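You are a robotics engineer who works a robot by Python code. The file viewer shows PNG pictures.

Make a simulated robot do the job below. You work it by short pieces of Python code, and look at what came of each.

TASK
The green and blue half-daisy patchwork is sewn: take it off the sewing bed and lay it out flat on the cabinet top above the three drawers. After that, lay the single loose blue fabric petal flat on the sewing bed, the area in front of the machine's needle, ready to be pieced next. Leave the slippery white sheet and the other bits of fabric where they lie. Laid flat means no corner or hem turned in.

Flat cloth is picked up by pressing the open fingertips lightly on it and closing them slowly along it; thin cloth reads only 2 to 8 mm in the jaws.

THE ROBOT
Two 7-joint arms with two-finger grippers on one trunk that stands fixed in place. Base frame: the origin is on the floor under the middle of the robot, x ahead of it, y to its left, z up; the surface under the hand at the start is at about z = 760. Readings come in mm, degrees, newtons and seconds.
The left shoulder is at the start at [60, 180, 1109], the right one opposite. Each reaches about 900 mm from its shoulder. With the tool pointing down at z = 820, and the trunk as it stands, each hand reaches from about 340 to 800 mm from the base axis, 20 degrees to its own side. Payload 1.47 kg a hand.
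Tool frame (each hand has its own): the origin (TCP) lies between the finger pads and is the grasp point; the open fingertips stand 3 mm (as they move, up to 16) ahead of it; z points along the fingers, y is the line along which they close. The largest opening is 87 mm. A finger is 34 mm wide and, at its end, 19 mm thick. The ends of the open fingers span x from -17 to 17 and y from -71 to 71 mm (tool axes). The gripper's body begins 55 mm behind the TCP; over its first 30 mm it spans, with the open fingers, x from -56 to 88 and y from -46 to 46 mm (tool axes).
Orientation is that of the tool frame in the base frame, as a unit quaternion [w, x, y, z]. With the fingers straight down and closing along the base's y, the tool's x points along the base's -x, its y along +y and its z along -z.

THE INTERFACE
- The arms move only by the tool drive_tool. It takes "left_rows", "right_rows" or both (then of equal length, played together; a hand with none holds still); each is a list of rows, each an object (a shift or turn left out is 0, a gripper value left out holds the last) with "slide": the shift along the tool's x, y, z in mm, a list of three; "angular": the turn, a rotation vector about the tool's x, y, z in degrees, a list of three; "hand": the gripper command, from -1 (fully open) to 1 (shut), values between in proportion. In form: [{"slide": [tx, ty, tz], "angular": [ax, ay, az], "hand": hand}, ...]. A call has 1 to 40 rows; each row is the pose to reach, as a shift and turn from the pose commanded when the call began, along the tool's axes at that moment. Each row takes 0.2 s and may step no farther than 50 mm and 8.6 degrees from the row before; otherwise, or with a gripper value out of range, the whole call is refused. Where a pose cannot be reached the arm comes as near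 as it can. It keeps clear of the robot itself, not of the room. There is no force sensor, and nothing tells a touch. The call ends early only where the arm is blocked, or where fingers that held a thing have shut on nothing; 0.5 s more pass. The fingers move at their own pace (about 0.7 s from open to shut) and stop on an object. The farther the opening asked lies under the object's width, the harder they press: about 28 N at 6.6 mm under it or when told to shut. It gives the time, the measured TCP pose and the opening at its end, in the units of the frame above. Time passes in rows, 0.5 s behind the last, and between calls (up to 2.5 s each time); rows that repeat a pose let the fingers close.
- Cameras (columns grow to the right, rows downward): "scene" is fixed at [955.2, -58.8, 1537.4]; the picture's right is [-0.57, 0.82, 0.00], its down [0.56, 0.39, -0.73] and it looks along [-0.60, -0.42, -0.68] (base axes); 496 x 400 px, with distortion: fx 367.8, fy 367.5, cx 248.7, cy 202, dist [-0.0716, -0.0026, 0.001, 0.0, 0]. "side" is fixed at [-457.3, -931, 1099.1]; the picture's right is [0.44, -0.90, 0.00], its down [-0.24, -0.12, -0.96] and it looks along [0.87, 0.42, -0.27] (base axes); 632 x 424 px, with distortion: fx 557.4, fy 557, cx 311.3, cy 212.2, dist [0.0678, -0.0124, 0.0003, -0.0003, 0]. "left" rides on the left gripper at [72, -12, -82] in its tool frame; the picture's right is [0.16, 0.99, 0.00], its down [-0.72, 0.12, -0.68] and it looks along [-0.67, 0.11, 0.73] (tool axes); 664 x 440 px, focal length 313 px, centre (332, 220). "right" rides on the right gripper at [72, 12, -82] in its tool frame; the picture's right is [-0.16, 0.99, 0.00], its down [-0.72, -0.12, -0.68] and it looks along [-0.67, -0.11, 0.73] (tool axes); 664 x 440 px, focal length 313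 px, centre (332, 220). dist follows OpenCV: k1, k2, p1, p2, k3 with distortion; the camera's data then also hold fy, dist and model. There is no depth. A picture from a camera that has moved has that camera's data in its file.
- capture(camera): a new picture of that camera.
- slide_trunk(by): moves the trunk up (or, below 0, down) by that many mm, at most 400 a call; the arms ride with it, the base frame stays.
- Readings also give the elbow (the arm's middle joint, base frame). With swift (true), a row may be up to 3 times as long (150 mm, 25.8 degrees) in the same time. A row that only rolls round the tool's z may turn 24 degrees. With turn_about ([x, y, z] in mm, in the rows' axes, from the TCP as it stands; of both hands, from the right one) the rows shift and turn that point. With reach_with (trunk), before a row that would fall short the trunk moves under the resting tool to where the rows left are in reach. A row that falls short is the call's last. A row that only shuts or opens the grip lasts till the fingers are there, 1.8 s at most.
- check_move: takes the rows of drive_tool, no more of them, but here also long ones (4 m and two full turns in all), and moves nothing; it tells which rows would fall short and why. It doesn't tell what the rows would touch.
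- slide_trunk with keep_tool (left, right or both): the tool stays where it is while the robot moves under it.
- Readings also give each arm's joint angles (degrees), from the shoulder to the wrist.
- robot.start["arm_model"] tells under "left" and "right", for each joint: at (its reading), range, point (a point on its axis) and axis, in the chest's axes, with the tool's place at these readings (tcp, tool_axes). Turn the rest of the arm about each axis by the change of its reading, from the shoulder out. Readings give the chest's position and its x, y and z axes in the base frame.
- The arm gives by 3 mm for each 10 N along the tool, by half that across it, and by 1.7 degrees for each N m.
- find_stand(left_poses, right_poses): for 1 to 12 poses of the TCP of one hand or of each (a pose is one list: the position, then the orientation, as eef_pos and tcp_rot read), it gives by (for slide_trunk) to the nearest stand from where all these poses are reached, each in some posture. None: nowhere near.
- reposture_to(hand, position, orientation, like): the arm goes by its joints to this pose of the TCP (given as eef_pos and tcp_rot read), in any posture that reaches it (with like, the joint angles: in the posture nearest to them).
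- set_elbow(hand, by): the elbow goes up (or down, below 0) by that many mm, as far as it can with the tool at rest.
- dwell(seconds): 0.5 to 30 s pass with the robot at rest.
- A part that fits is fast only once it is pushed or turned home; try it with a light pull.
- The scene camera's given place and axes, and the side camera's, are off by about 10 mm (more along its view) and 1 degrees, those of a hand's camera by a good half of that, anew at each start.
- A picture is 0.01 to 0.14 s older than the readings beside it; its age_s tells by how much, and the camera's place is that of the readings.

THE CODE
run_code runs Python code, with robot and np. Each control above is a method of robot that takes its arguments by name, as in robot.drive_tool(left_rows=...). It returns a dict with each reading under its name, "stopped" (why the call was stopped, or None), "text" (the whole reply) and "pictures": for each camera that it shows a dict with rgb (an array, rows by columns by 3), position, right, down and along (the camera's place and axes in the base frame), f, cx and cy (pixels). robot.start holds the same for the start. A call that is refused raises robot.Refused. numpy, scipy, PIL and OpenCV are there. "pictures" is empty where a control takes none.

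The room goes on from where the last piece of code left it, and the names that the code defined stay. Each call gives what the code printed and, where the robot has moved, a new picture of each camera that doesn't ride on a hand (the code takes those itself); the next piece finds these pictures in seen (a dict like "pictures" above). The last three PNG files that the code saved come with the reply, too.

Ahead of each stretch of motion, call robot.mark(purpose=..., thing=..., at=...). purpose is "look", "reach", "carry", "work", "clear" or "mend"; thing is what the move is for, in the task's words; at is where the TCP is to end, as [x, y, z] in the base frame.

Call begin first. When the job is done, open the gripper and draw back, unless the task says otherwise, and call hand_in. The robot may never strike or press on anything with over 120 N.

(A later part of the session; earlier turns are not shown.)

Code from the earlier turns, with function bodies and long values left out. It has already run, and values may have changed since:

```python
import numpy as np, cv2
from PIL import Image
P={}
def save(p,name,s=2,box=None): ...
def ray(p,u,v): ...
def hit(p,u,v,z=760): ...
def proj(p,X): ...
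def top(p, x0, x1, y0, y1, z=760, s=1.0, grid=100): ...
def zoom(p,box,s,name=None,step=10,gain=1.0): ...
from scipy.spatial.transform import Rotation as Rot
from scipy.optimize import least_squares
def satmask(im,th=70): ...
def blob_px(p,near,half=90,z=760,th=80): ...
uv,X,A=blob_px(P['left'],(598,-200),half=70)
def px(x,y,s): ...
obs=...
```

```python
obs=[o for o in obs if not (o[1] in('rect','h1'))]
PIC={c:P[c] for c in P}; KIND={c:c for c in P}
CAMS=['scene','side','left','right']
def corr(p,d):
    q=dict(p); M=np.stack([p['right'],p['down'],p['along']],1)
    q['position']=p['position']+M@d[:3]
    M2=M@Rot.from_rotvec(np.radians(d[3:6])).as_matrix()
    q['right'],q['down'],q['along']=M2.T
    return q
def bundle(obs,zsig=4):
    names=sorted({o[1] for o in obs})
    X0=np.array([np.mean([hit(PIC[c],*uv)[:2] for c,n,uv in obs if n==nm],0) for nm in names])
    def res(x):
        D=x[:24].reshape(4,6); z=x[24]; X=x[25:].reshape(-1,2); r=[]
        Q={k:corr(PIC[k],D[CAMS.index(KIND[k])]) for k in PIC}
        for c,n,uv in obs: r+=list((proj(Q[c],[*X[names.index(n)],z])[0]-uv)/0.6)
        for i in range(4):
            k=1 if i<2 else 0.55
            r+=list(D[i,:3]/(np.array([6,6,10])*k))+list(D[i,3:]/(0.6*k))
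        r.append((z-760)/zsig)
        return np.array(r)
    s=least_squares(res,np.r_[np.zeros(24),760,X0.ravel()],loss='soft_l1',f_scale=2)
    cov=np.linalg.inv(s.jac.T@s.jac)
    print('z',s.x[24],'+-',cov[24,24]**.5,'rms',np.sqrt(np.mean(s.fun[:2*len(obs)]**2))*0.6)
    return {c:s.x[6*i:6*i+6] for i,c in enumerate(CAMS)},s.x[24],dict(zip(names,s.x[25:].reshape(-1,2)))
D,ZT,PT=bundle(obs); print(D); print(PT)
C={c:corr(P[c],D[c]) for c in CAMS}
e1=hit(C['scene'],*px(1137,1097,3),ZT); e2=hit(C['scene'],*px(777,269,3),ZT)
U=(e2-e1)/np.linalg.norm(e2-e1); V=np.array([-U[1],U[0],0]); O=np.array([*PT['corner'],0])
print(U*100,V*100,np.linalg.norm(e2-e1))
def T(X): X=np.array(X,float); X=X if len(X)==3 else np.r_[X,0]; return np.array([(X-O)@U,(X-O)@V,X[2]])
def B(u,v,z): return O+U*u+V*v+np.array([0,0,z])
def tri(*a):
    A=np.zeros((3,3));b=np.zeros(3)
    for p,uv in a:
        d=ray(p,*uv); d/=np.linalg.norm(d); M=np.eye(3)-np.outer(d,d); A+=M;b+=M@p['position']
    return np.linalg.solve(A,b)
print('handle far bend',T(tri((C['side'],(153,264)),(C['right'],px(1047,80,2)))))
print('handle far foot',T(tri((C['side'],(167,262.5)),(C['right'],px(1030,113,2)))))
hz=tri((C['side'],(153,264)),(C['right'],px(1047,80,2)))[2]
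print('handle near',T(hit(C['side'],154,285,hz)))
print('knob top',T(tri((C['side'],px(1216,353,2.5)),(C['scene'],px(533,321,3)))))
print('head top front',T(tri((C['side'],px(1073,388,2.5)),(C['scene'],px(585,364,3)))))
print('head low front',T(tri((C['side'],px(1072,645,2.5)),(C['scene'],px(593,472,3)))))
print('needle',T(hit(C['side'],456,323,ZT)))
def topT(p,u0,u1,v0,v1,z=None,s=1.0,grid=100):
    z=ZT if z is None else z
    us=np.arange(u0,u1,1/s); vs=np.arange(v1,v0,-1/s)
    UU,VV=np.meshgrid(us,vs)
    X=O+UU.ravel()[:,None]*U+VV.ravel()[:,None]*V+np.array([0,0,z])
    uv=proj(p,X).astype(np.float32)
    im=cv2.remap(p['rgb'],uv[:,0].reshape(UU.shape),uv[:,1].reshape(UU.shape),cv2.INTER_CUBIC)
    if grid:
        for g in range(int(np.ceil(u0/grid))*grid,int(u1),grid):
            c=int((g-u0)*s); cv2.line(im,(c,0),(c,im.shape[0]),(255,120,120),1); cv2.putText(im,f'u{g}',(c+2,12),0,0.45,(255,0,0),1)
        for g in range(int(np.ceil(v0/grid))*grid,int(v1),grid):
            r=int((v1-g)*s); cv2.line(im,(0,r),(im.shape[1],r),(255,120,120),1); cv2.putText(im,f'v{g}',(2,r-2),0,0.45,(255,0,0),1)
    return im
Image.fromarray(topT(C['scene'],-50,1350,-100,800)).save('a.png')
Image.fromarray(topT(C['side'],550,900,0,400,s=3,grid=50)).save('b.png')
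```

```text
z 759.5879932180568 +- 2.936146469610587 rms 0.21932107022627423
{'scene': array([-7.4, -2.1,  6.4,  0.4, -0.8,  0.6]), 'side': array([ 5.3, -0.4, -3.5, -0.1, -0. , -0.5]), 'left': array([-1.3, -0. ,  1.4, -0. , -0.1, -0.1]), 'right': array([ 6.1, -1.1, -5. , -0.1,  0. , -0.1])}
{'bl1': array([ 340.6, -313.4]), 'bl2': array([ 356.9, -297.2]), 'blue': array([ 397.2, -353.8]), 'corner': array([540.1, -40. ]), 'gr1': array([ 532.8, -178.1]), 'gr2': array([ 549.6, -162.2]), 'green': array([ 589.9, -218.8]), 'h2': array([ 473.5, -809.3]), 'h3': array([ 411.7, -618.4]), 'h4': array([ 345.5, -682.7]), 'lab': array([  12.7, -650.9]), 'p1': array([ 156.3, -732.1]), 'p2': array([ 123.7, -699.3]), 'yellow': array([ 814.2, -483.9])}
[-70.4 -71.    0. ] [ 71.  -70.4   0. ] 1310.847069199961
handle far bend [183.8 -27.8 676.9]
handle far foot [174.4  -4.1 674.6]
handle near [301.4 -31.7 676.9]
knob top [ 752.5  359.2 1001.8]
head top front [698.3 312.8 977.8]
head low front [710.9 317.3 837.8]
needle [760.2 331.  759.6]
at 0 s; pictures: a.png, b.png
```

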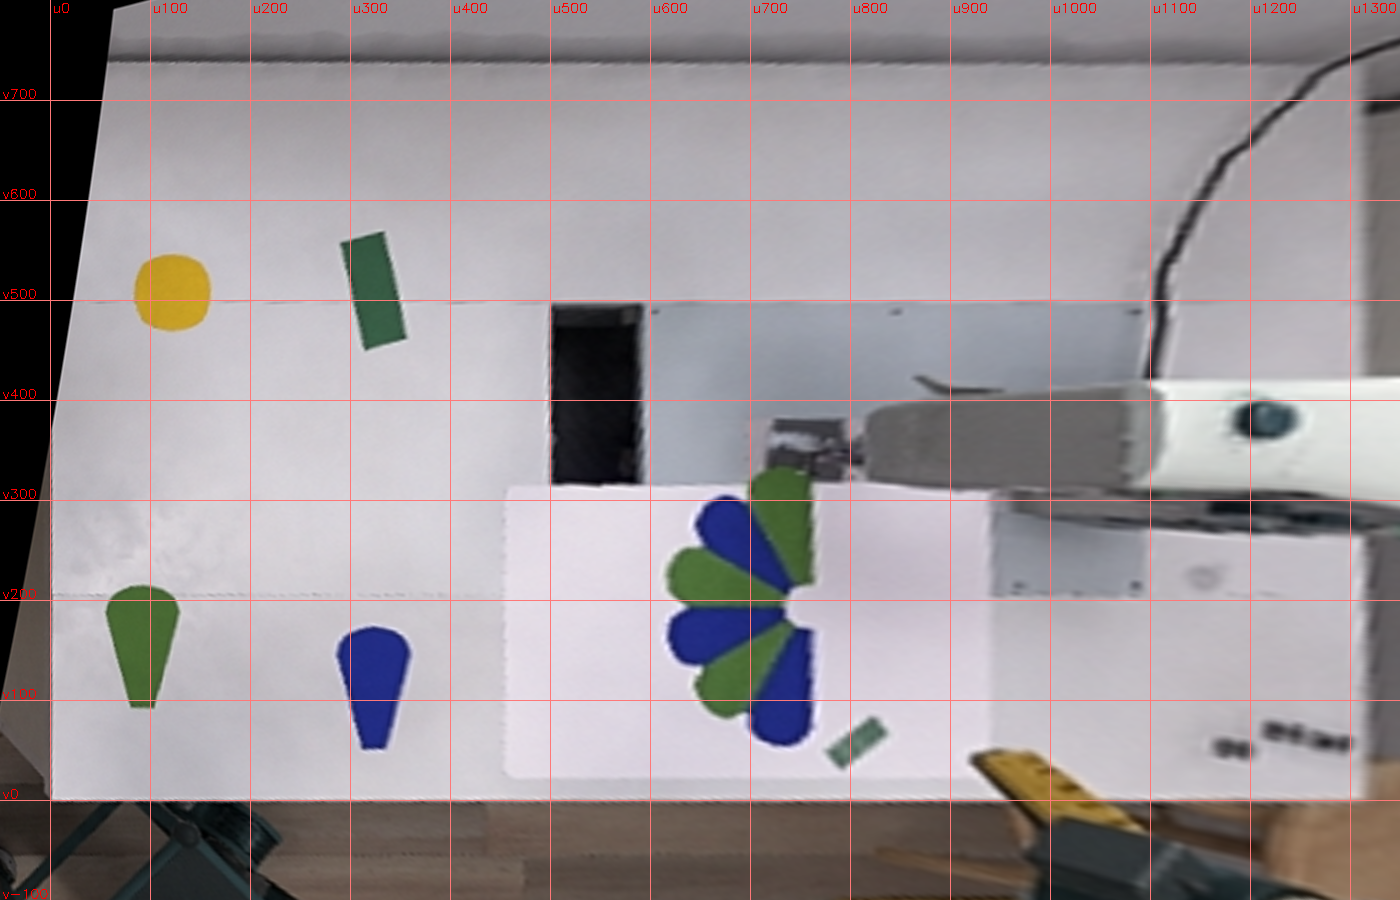

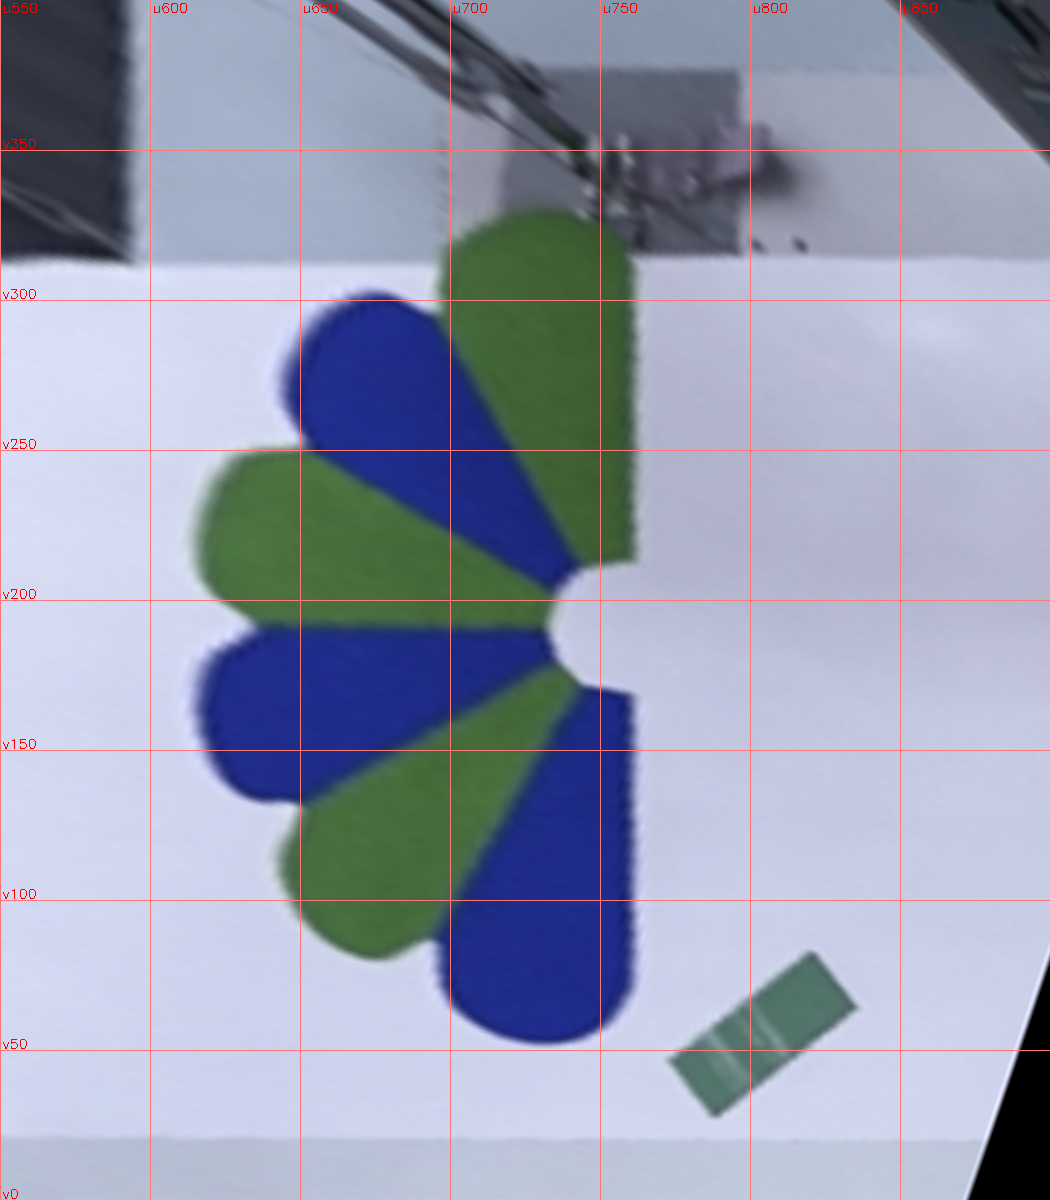

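```python
def q2R(q): return Rot.from_quat([q[1],q[2],q[3],q[0]]).as_matrix()
def Rpsi(psi):
    x=U*np.cos(np.radians(psi))+V*np.sin(np.radians(psi)); z=np.array([0,0,-1.]); return np.stack([x,np.cross(z,x),z],1)
S={'p':np.array(robot.start['right_eef_pos'],float),'R':q2R(robot.start['right_tcp_rot'])}
x=S['R'][:,0]
S['w']=np.r_[T(S['p']),np.degrees(np.arctan2(x@V,x@U)),87.]   # u,v,z,psi,opening
print(S['w'])
def rows_of(W):
    rows=[]
    for w in W:
        p=B(*w[:3]); R=Rpsi(w[3])
        rows.append({'slide':[float(a) for a in S['R'].T@(p-S['p'])],'angular':[float(a) for a in np.degrees(Rot.from_matrix(S['R'].T@R).as_rotvec())],'hand':float(np.clip(1-2*w[4]/87,-1,1))})
    return rows
def play(W):
    W=np.array(W,float); r=robot.drive_tool(right_rows=rows_of(W))
    if r['stopped']: print('STOPPED',r['text'])
    else: S['w']=W[-1].copy(); S['p']=B(*W[-1][:3]); S['R']=Rpsi(W[-1][3])
    print('t',r['clock'],'cmd',W[-1],'meas',T(r['right_eef_pos']),'open',r['right_grip_width'],'rot err',np.degrees(Rot.from_matrix(S['R'].T@q2R(r['right_tcp_rot'])).as_rotvec()),'joints',r['right_joint angles'],'chest',r['chest position'])
    return r
from scipy.interpolate import PchipInterpolator
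def path(way,n,start=None):
    way=np.array([S['w'] if start is None else start]+list(way),float)
    d=np.diff(way,axis=0); L=np.maximum(np.linalg.norm(d[:,:3],axis=1),np.abs(d[:,3])*5)+1e-3
    s=np.r_[0,np.cumsum(L)]/L.sum()
    t=(np.arange(n)+.5)/n; vel=np.minimum(1,np.minimum(t,1-t)/0.22); tt=np.cumsum(vel)/vel.sum()
    W=PchipInterpolator(s,way)(np.clip(tt,0,1))
    dd=np.diff(np.vstack([way[0],W]),axis=0); print('max step',np.linalg.norm(dd[:,:3],axis=1).max().round(1),np.abs(dd[:,3]).max().round(1))
    return W
chk=[[727,90,840,18,38],[727,90,774,18,38],[700,150,1050,18,0],[420,325,1050,-90,0],[125,325,774,-90,0]]
print(robot.check_move(right_rows=rows_of(chk))['text'])
W=path([[690,92,900,12,42],[727,90,835,18,38]],13)
robot.mark(purpose='reach',thing='half-daisy patchwork',at=[float(a) for a in B(727,90,775)])
r=play(W)
print(r['pictures'].keys())
def cap(c,key=None):
    p=robot.capture(camera=c)['pictures'][c]
    if key: PIC[key]=p; KIND[key]=c
    return corr(p,D[c])
h=cap('right','r1'); save(h,'a.png',2)
Image.fromarray(topT(h,550,900,0,400,s=3,grid=50)).save('b.png')
```

```text
[ 417.4   98.1 1066.   -45.2   87. ]
every row is in reach
max step 41.7 8.5
t 3.0 cmd [727.  90. 835.  18.  38.] meas [725.1  90.4 834.3] open 40.6 rot err [-0.  -0.2  0. ] joints [78.0, 27.3, -9.5, 113.2, 8.6, 20.2, -156.5] chest [29.1, 1.0, 1109.6]
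dict_keys([])
at 3 s; pictures: scene, side, a.png, b.png
```

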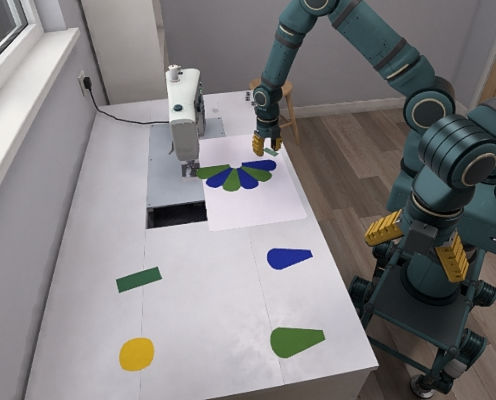

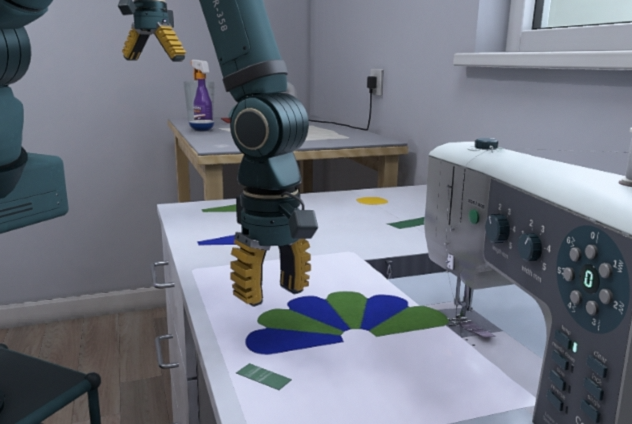

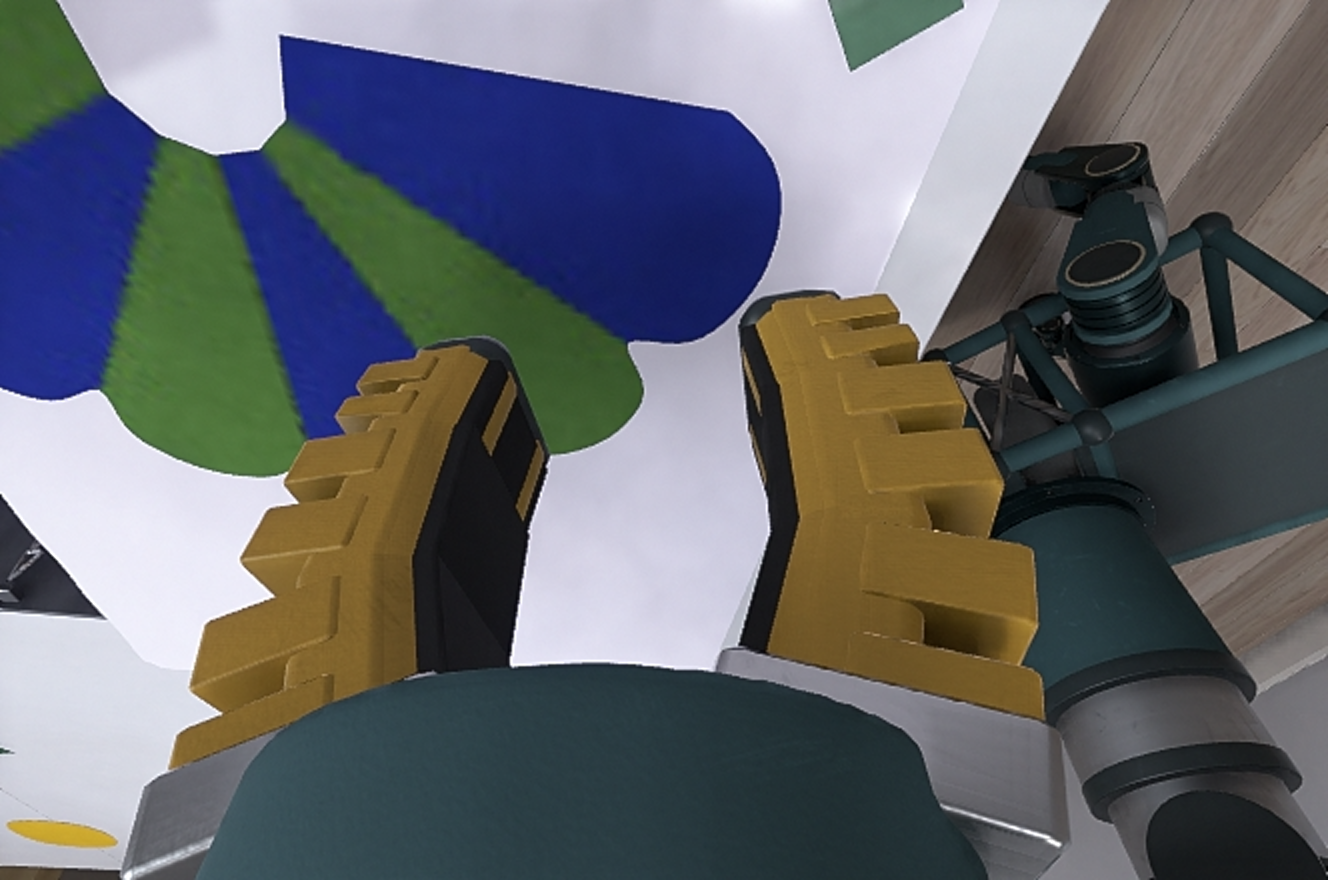

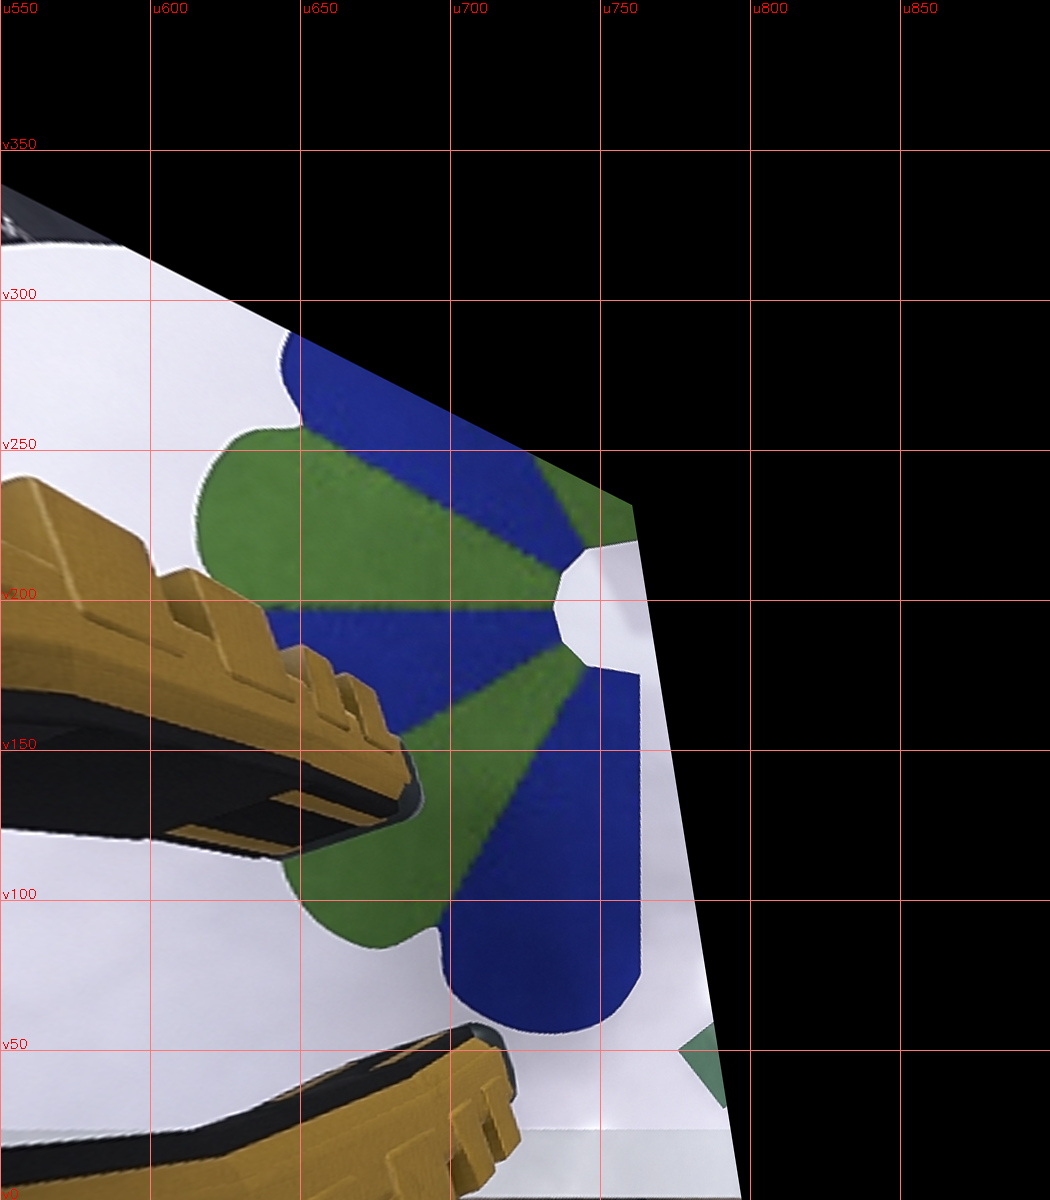

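```python
obs+=[('r1','p2',px(280,35,2)),('r1','lab1',px(851,71,2)),('side','lab1',np.array([235.5,372.5])),('r1','lab2',px(964,7,2)),('side','lab2',np.array([278.7,389.7]))]
print(T(hit(h,*px(851,71,2),ZT)),T(hit(h,*px(964,7,2),ZT)))
for uv in [(235.5,372.5),(278.7,389.7),(249,363),(291.5,379)]: print(T(hit(C['side'],*uv,ZT)))
sd=cap('side')
zoom(sd,(215,220,330,360),8,'a.png')
zoom(h,(170,120,470,300),4,'b.png',gain=1.5)
pm=np.array(r['right_eef_pos']); Rm=q2R(r['right_tcp_rot'])
for zz in (0,13,16):
  for y in (-20.3,20.3):
    for x in (-17,17):
        X=pm+Rm@np.array([x,y,zz]); print(x,y,zz,proj(sd,X)[0],proj(h,X)[0])
```

```text
[775.8  49.9 759.6] [791.   30.5 759.6]
[787.9  27.9 759.6]
[835.3  64.4 759.6]
[773.2  46.5 759.6]
[820.3  83.2 759.6]
-17 -20.3 0 [280.2 274.5] [276.  254.8]
17 -20.3 0 [295.8 283. ] [248.5 190.3]
-17 20.3 0 [252.7 281.8] [374.  244.4]
17 20.3 0 [267.7 290.9] [367.2 174.9]
-17 -20.3 13 [280.3 284. ] [279.8 232.5]
17 -20.3 13 [295.8 292.9] [255.3 168.9]
-17 20.3 13 [252.9 291.6] [371.1 222.2]
17 20.3 13 [267.8 301.1] [364.2 154. ]
-17 -20.3 16 [280.3 286.2] [280.6 227.8]
17 -20.3 16 [295.7 295.1] [256.7 164.5]
-17 20.3 16 [252.9 293.9] [370.4 217.5]
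17 20.3 16 [267.9 303.4] [363.6 149.7]
at 3 s; pictures: a.png, b.png
```

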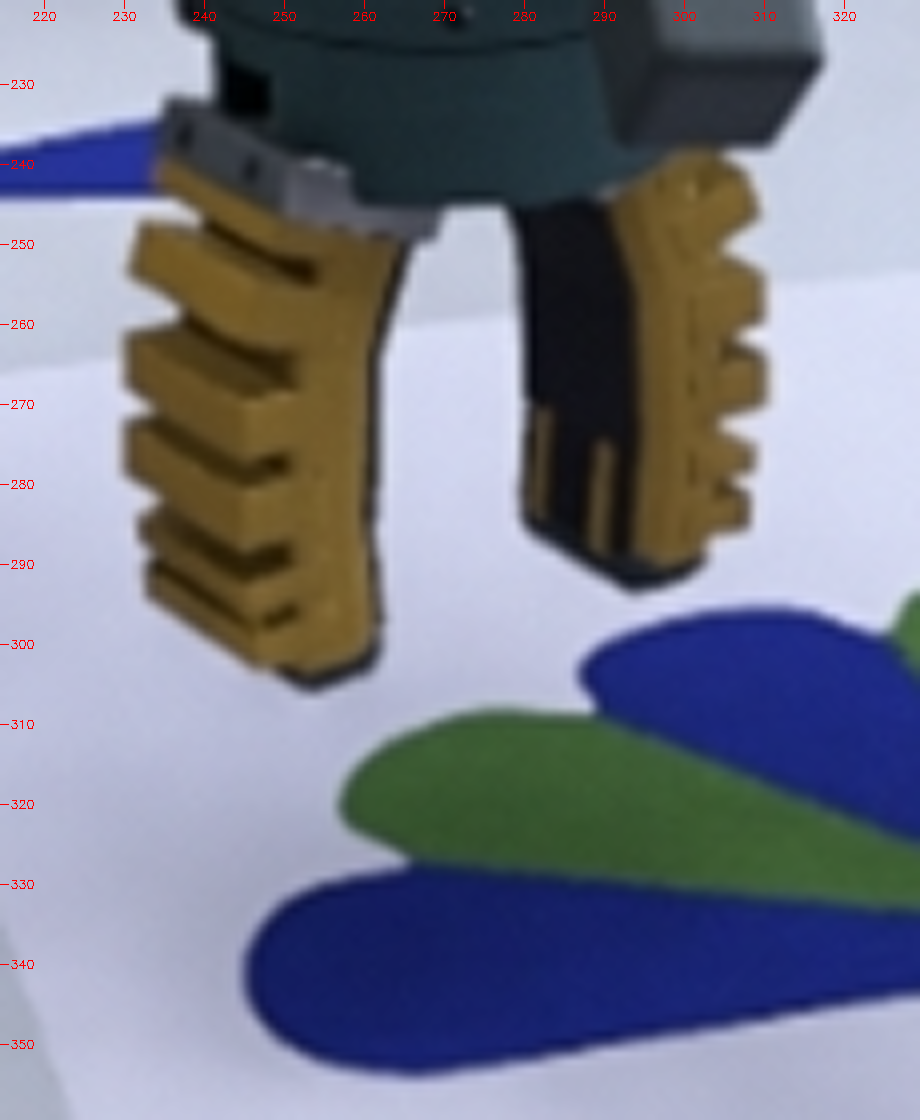

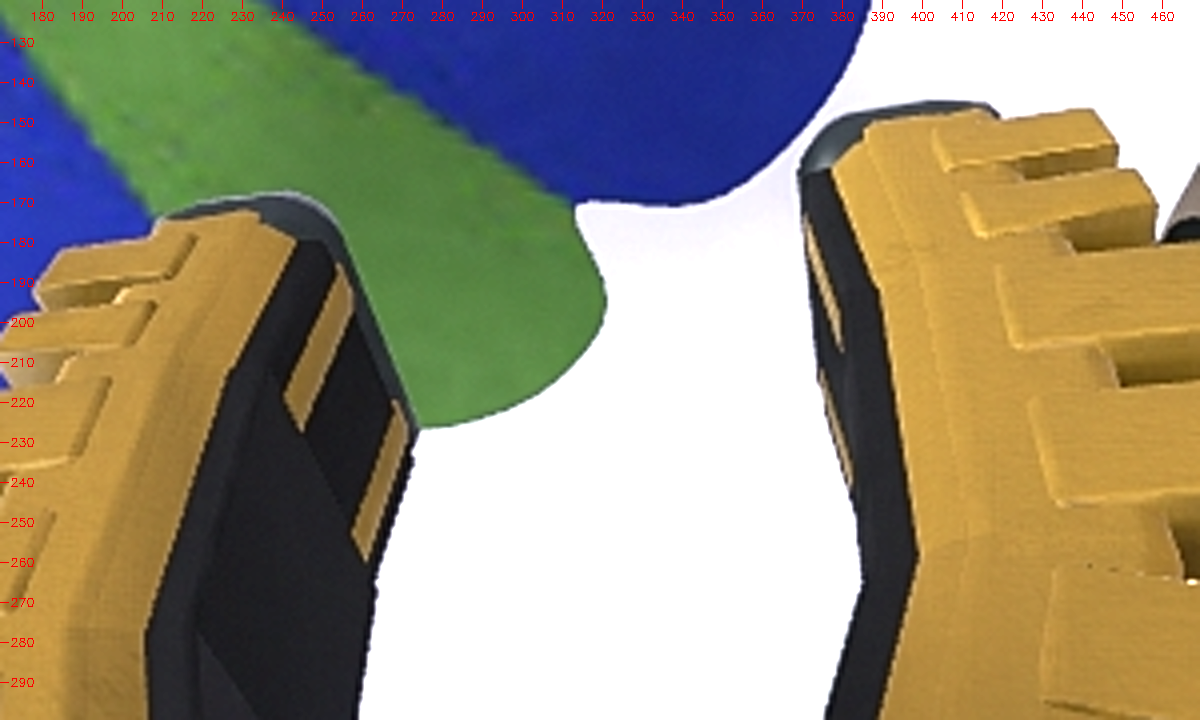

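```python
obs=[o for o in obs if not(o[0]=='side' and o[1] in('lab1','lab2'))]
obs+=[('side','lab1',np.array([249,363.])),('side','lab2',np.array([235.5,372.5])),('r1','n1',px(629,342,2)),('side','n1',np.array([266.5,327.5])),('r1','yellow',px(62,833,2))]
D,ZT,PT=bundle(obs); print(D); print({k:T(v)[:2] for k,v in PT.items()})
C={c:corr(P[c],D[c]) for c in CAMS}
h=corr(PIC['r1'],D['right'])
a=topT(h,600,800,0,350,s=3,grid=50); b=topT(C['side'],600,800,0,350,s=3,grid=50)
Image.fromarray(np.hstack([a,b])).save('a.png')
sd=cap('side')
for zz in (13,16):
  for y in (-21,21):
    for x in (-15,15):
        X=pm+Rm@np.array([x,y,zz]); print(x,y,zz,proj(sd,X)[0],proj(h,X)[0])
```

```text
z 760.5754132552606 +- 2.5772562221451363 rms 0.24712582590577054
{'scene': array([-8.4, -1.2,  8.2,  0.5, -0.9,  0.5]), 'side': array([10.1, -1.3, -1.4, -0. , -0.1, -0.6]), 'left': array([-3.7,  0.1,  3.1, -0. , -0.2, -0.2]), 'right': array([ 5.7, -0.6, -2.5, -0.3, -0.1, -0.2])}
{'bl1': array([334.5,  54.7]), 'bl2': array([311.6,  54.8]), 'blue': array([323.2, 123. ]), 'corner': array([1.6, 3.7]), 'gr1': array([104.1,  95.2]), 'gr2': array([81., 96.]), 'green': array([ 92.5, 164.2]), 'h2': array([592., 498.]), 'h3': array([500.2, 319.5]), 'h4': array([592.2, 318. ]), 'lab': array([804.9,  60.4]), 'lab1': array([773.4,  51. ]), 'lab2': array([788.4,  32. ]), 'n1': array([694.3,  91.4]), 'p1': array([760.9, 219.3]), 'p2': array([760.8, 174.4]), 'yellow': array([121.7, 509.3])}
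-15 -21 13 [278.5 285.5] [277.7 227.2]
15 -21 13 [292.1 293.4] [255.4 169.8]
-15 21 13 [249.9 293.4] [374.8 216.2]
15 21 13 [263.  301.9] [369.4 154.5]
-15 -21 16 [278.5 287.7] [278.5 222.4]
15 -21 16 [292.1 295.6] [256.8 165.3]
-15 21 16 [249.9 295.7] [374.1 211.5]
15 21 16 [263.  304.2] [368.7 150.1]
at 3 s; pictures: a.png
```

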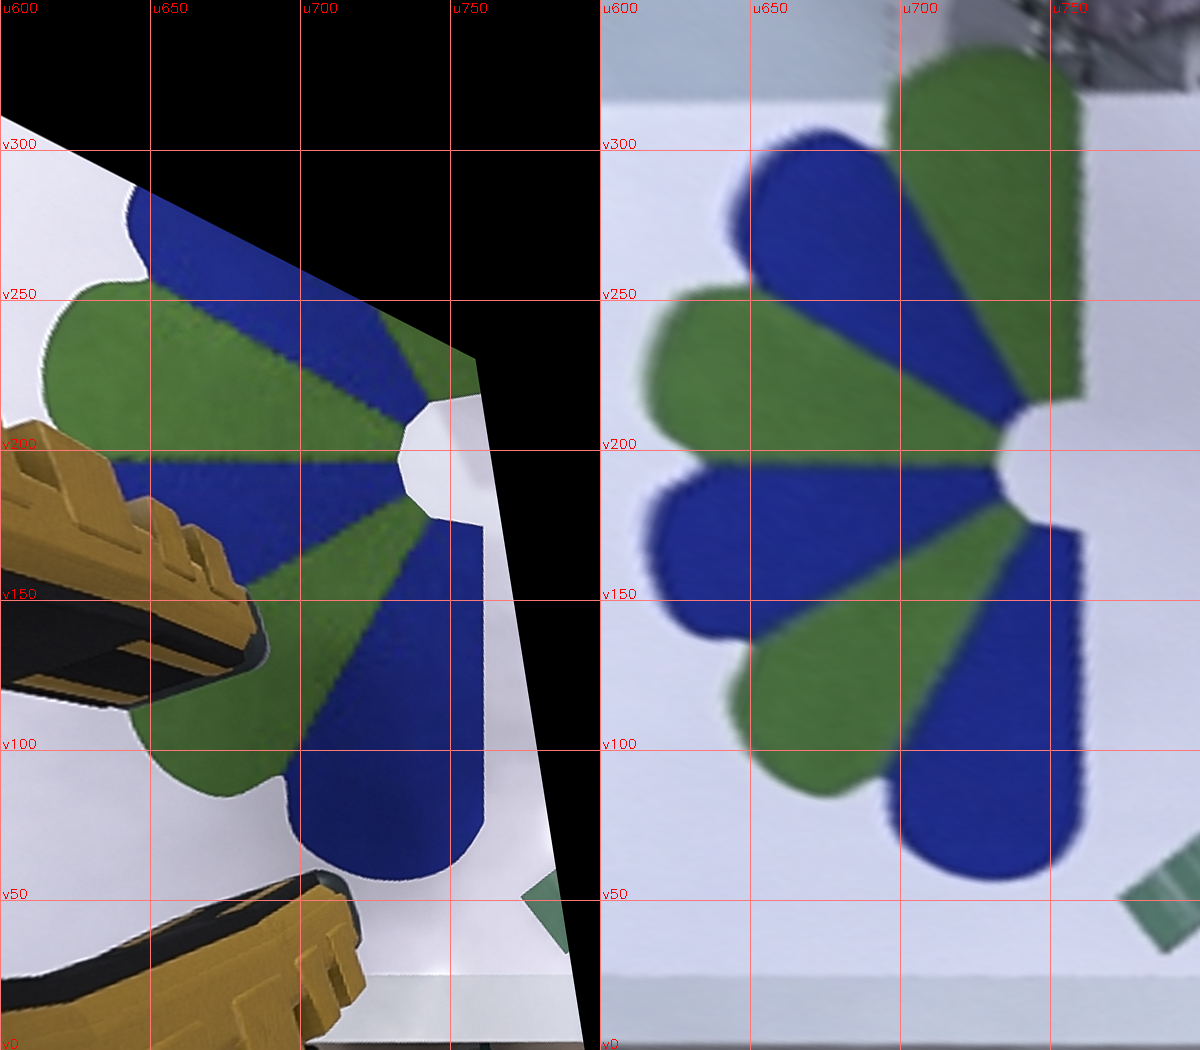

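```python
robot.mark(purpose='reach',thing='half-daisy patchwork',at=[float(a) for a in B(723,99.5,774)])
r=play(path([[723,99.5,778,18,38]],6))
h=cap('right','r2'); save(h,'a.png',2)
sd=cap('side'); zoom(sd,(215,260,345,380),8,'b.png',gain=1.2)
Image.fromarray(topT(h,640,800,20,220,s=5,grid=50)).save('c.png')
```

```text
max step 12.2 0.0
t 5.1 cmd [723.   99.5 778.   18.   38. ] meas [721.7 100.3 777.7] open 39.2 rot err [-0.  -0.2  0. ] joints [80.3, 35.7, -5.6, 109.3, 5.3, 15.3, -152.5] chest [28.9, 1.1, 1110.2]
at 5 s; pictures: scene, side, a.png, b.png, c.png
```

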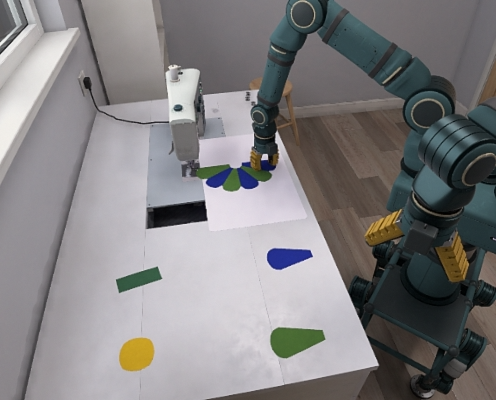

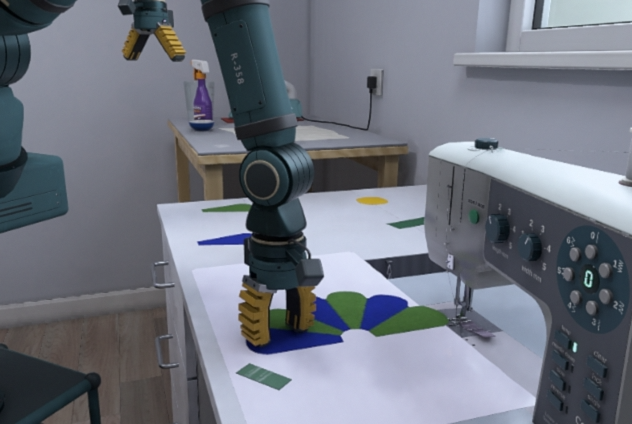

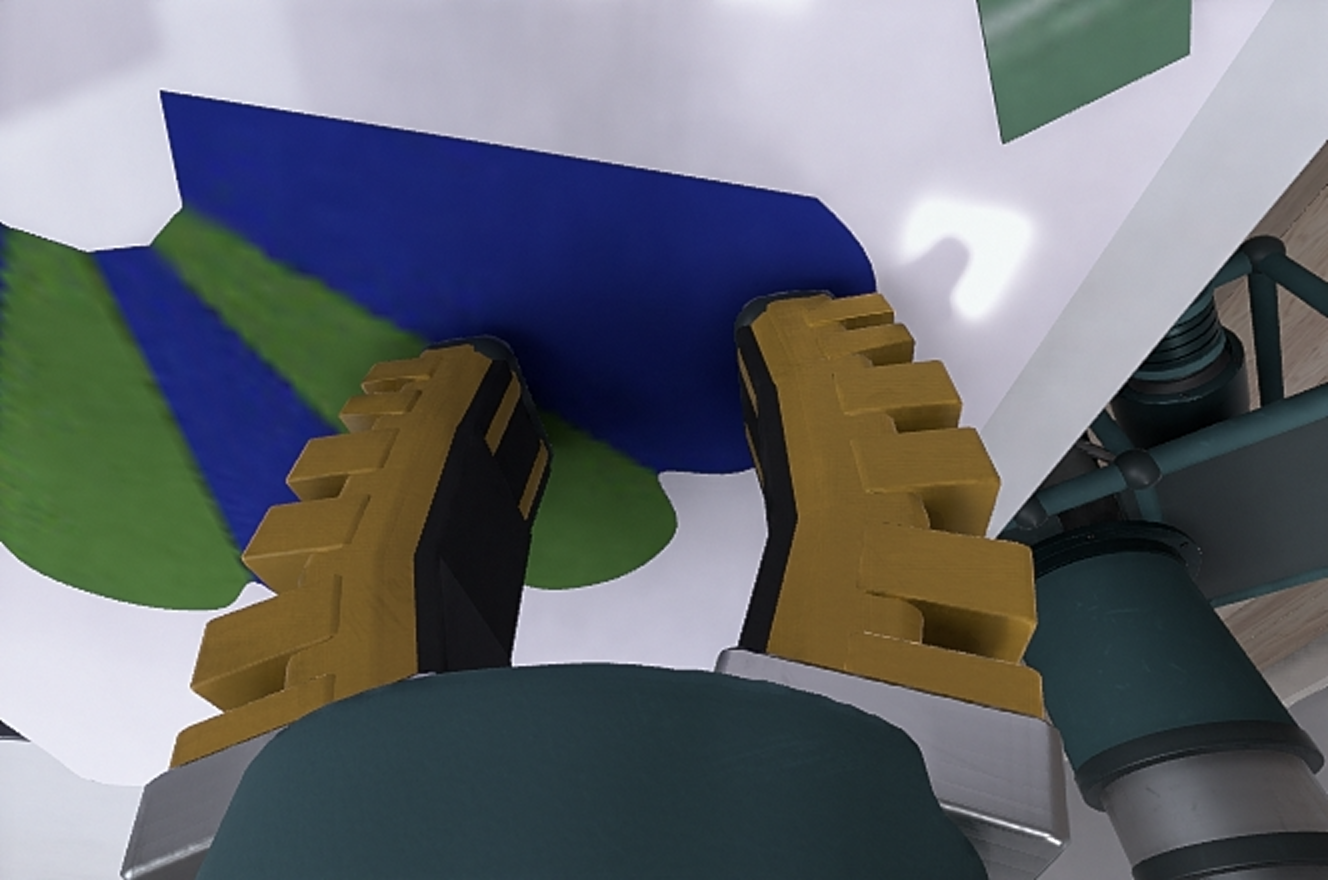

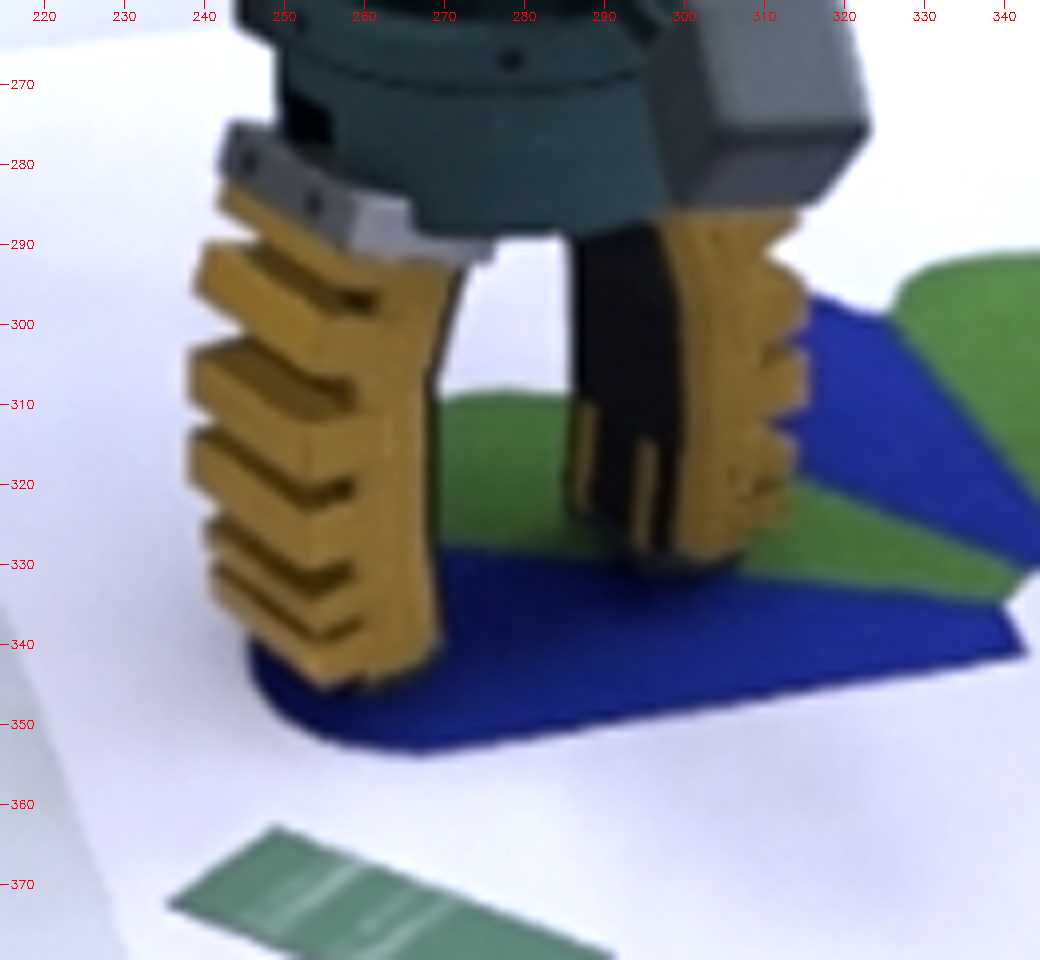

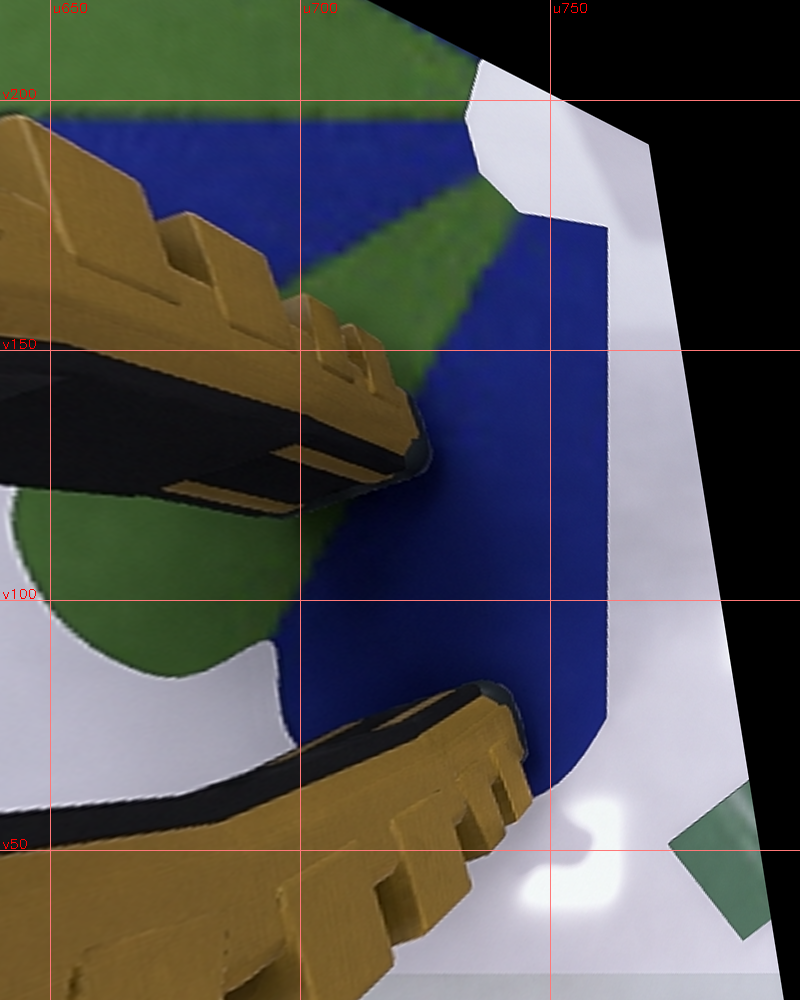

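```python
def subpix(p,uv):
    g=cv2.cvtColor(p['rgb'],cv2.COLOR_RGB2GRAY)
    c=np.array([[uv]],np.float32)
    return cv2.cornerSubPix(g,c,(6,6),(-1,-1),(3,50,0.001)).ravel()
h2=h
a1=subpix(h2,px(160,90,2)); a2=subpix(h2,px(1003,144,2))
X1=hit(h2,*a1,ZT); X2=hit(h2,*a2,ZT); L12=np.linalg.norm(X1-X2); H2=h2['position'][2]-ZT
r=play(path([[723,99.5,772.5,18,38]],3))
h=cap('right'); save(h,'a.png',2)
b1=subpix(h,proj(h,X1)[0]); b2=subpix(h,proj(h,X2)[0])
Lb=np.linalg.norm(hit(h,*b1,ZT)-hit(h,*b2,ZT)); Hn=(h['position'][2]-ZT)*L12/Lb
print('descended by picture',H2-Hn,a1,a2,b1,b2)
```

```text
max step 2.2 0.0
t 6.0 cmd [723.   99.5 772.5  18.   38. ] meas [722.5 100.6 777.1] open 39.5 rot err [-0.  -0.2  0. ] joints [80.6, 35.9, -5.5, 109.1, 5.3, 15.3, -152.5] chest [29.8, 0.8, 1110.0]
descended by picture 0.1629209638599889 [79.4 44.7] [500.9  71.9] [79.7 44.4] [500.3  75.6]
at 6 s; pictures: scene, side, a.png
```

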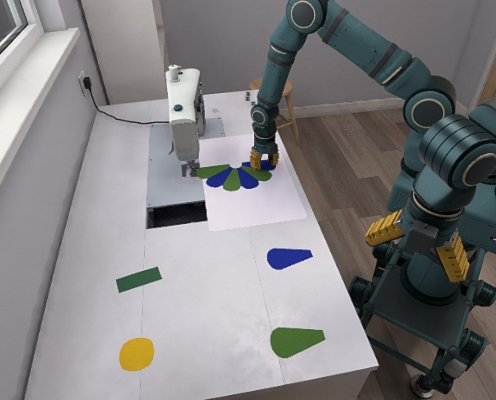

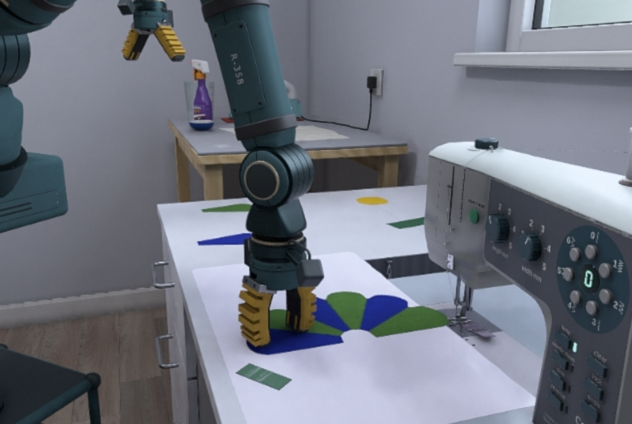

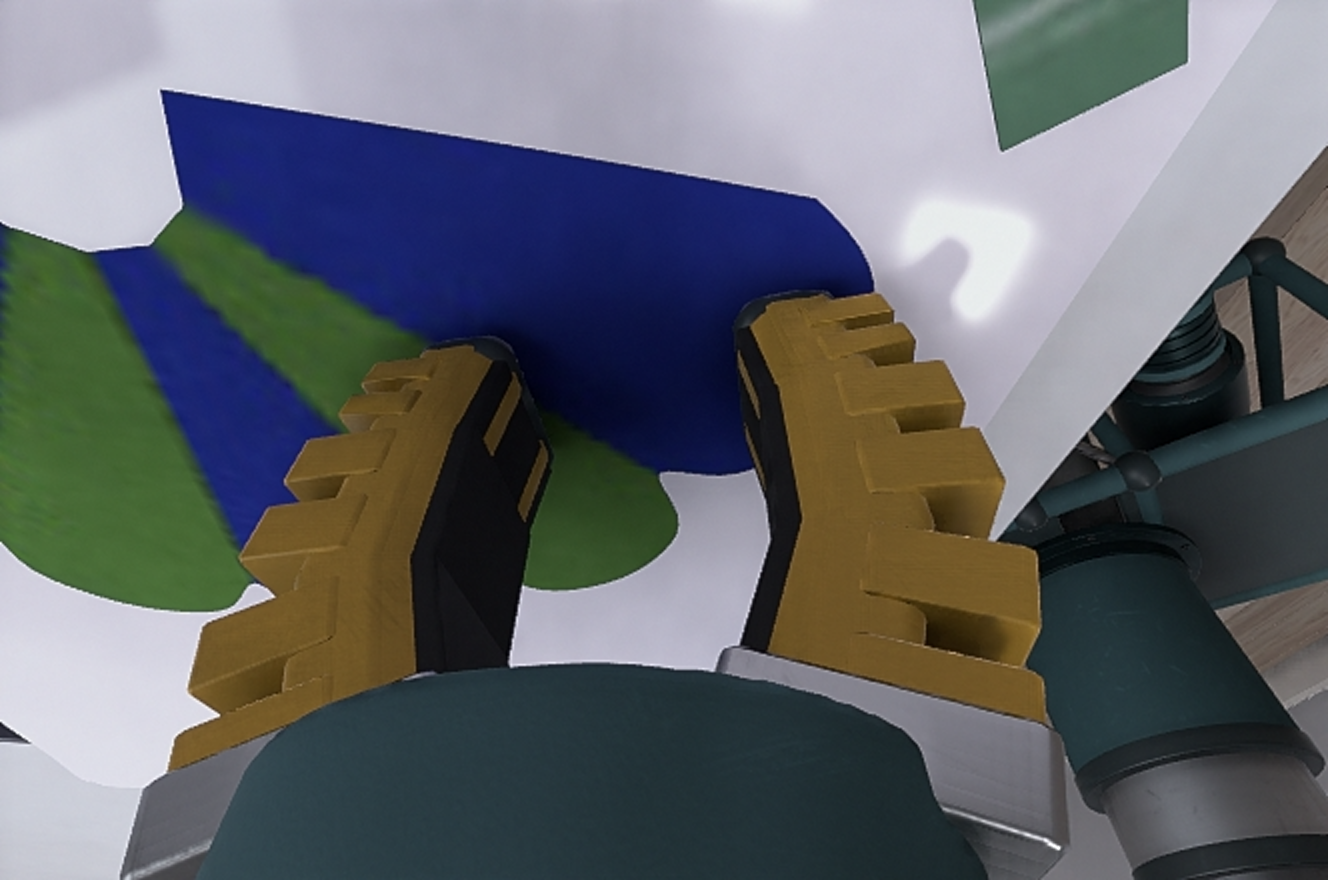

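```python
W=[[723,99.5,z,18,o] for z,o in [(775,34),(775.3,30),(775.5,26),(775.7,22),(775.9,18),(776,14),(776.2,9),(776.4,4),(776.6,0),(776.6,0)]]
r=play(W)
h=cap('right'); save(h,'a.png',2)
sd=cap('side'); zoom(sd,(215,260,465,400),5,'b.png',gain=1.2)
```

```text
t 13.2 cmd [723.   99.5 776.6  18.    0. ] meas [723.3 100.1 776.4] open 3.3 rot err [0. 0. 0.] joints [80.5, 36.0, -5.6, 109.1, 5.1, 15.1, -152.3] chest [29.9, -0.2, 1109.5]
at 13 s; pictures: scene, side, a.png, b.png
```

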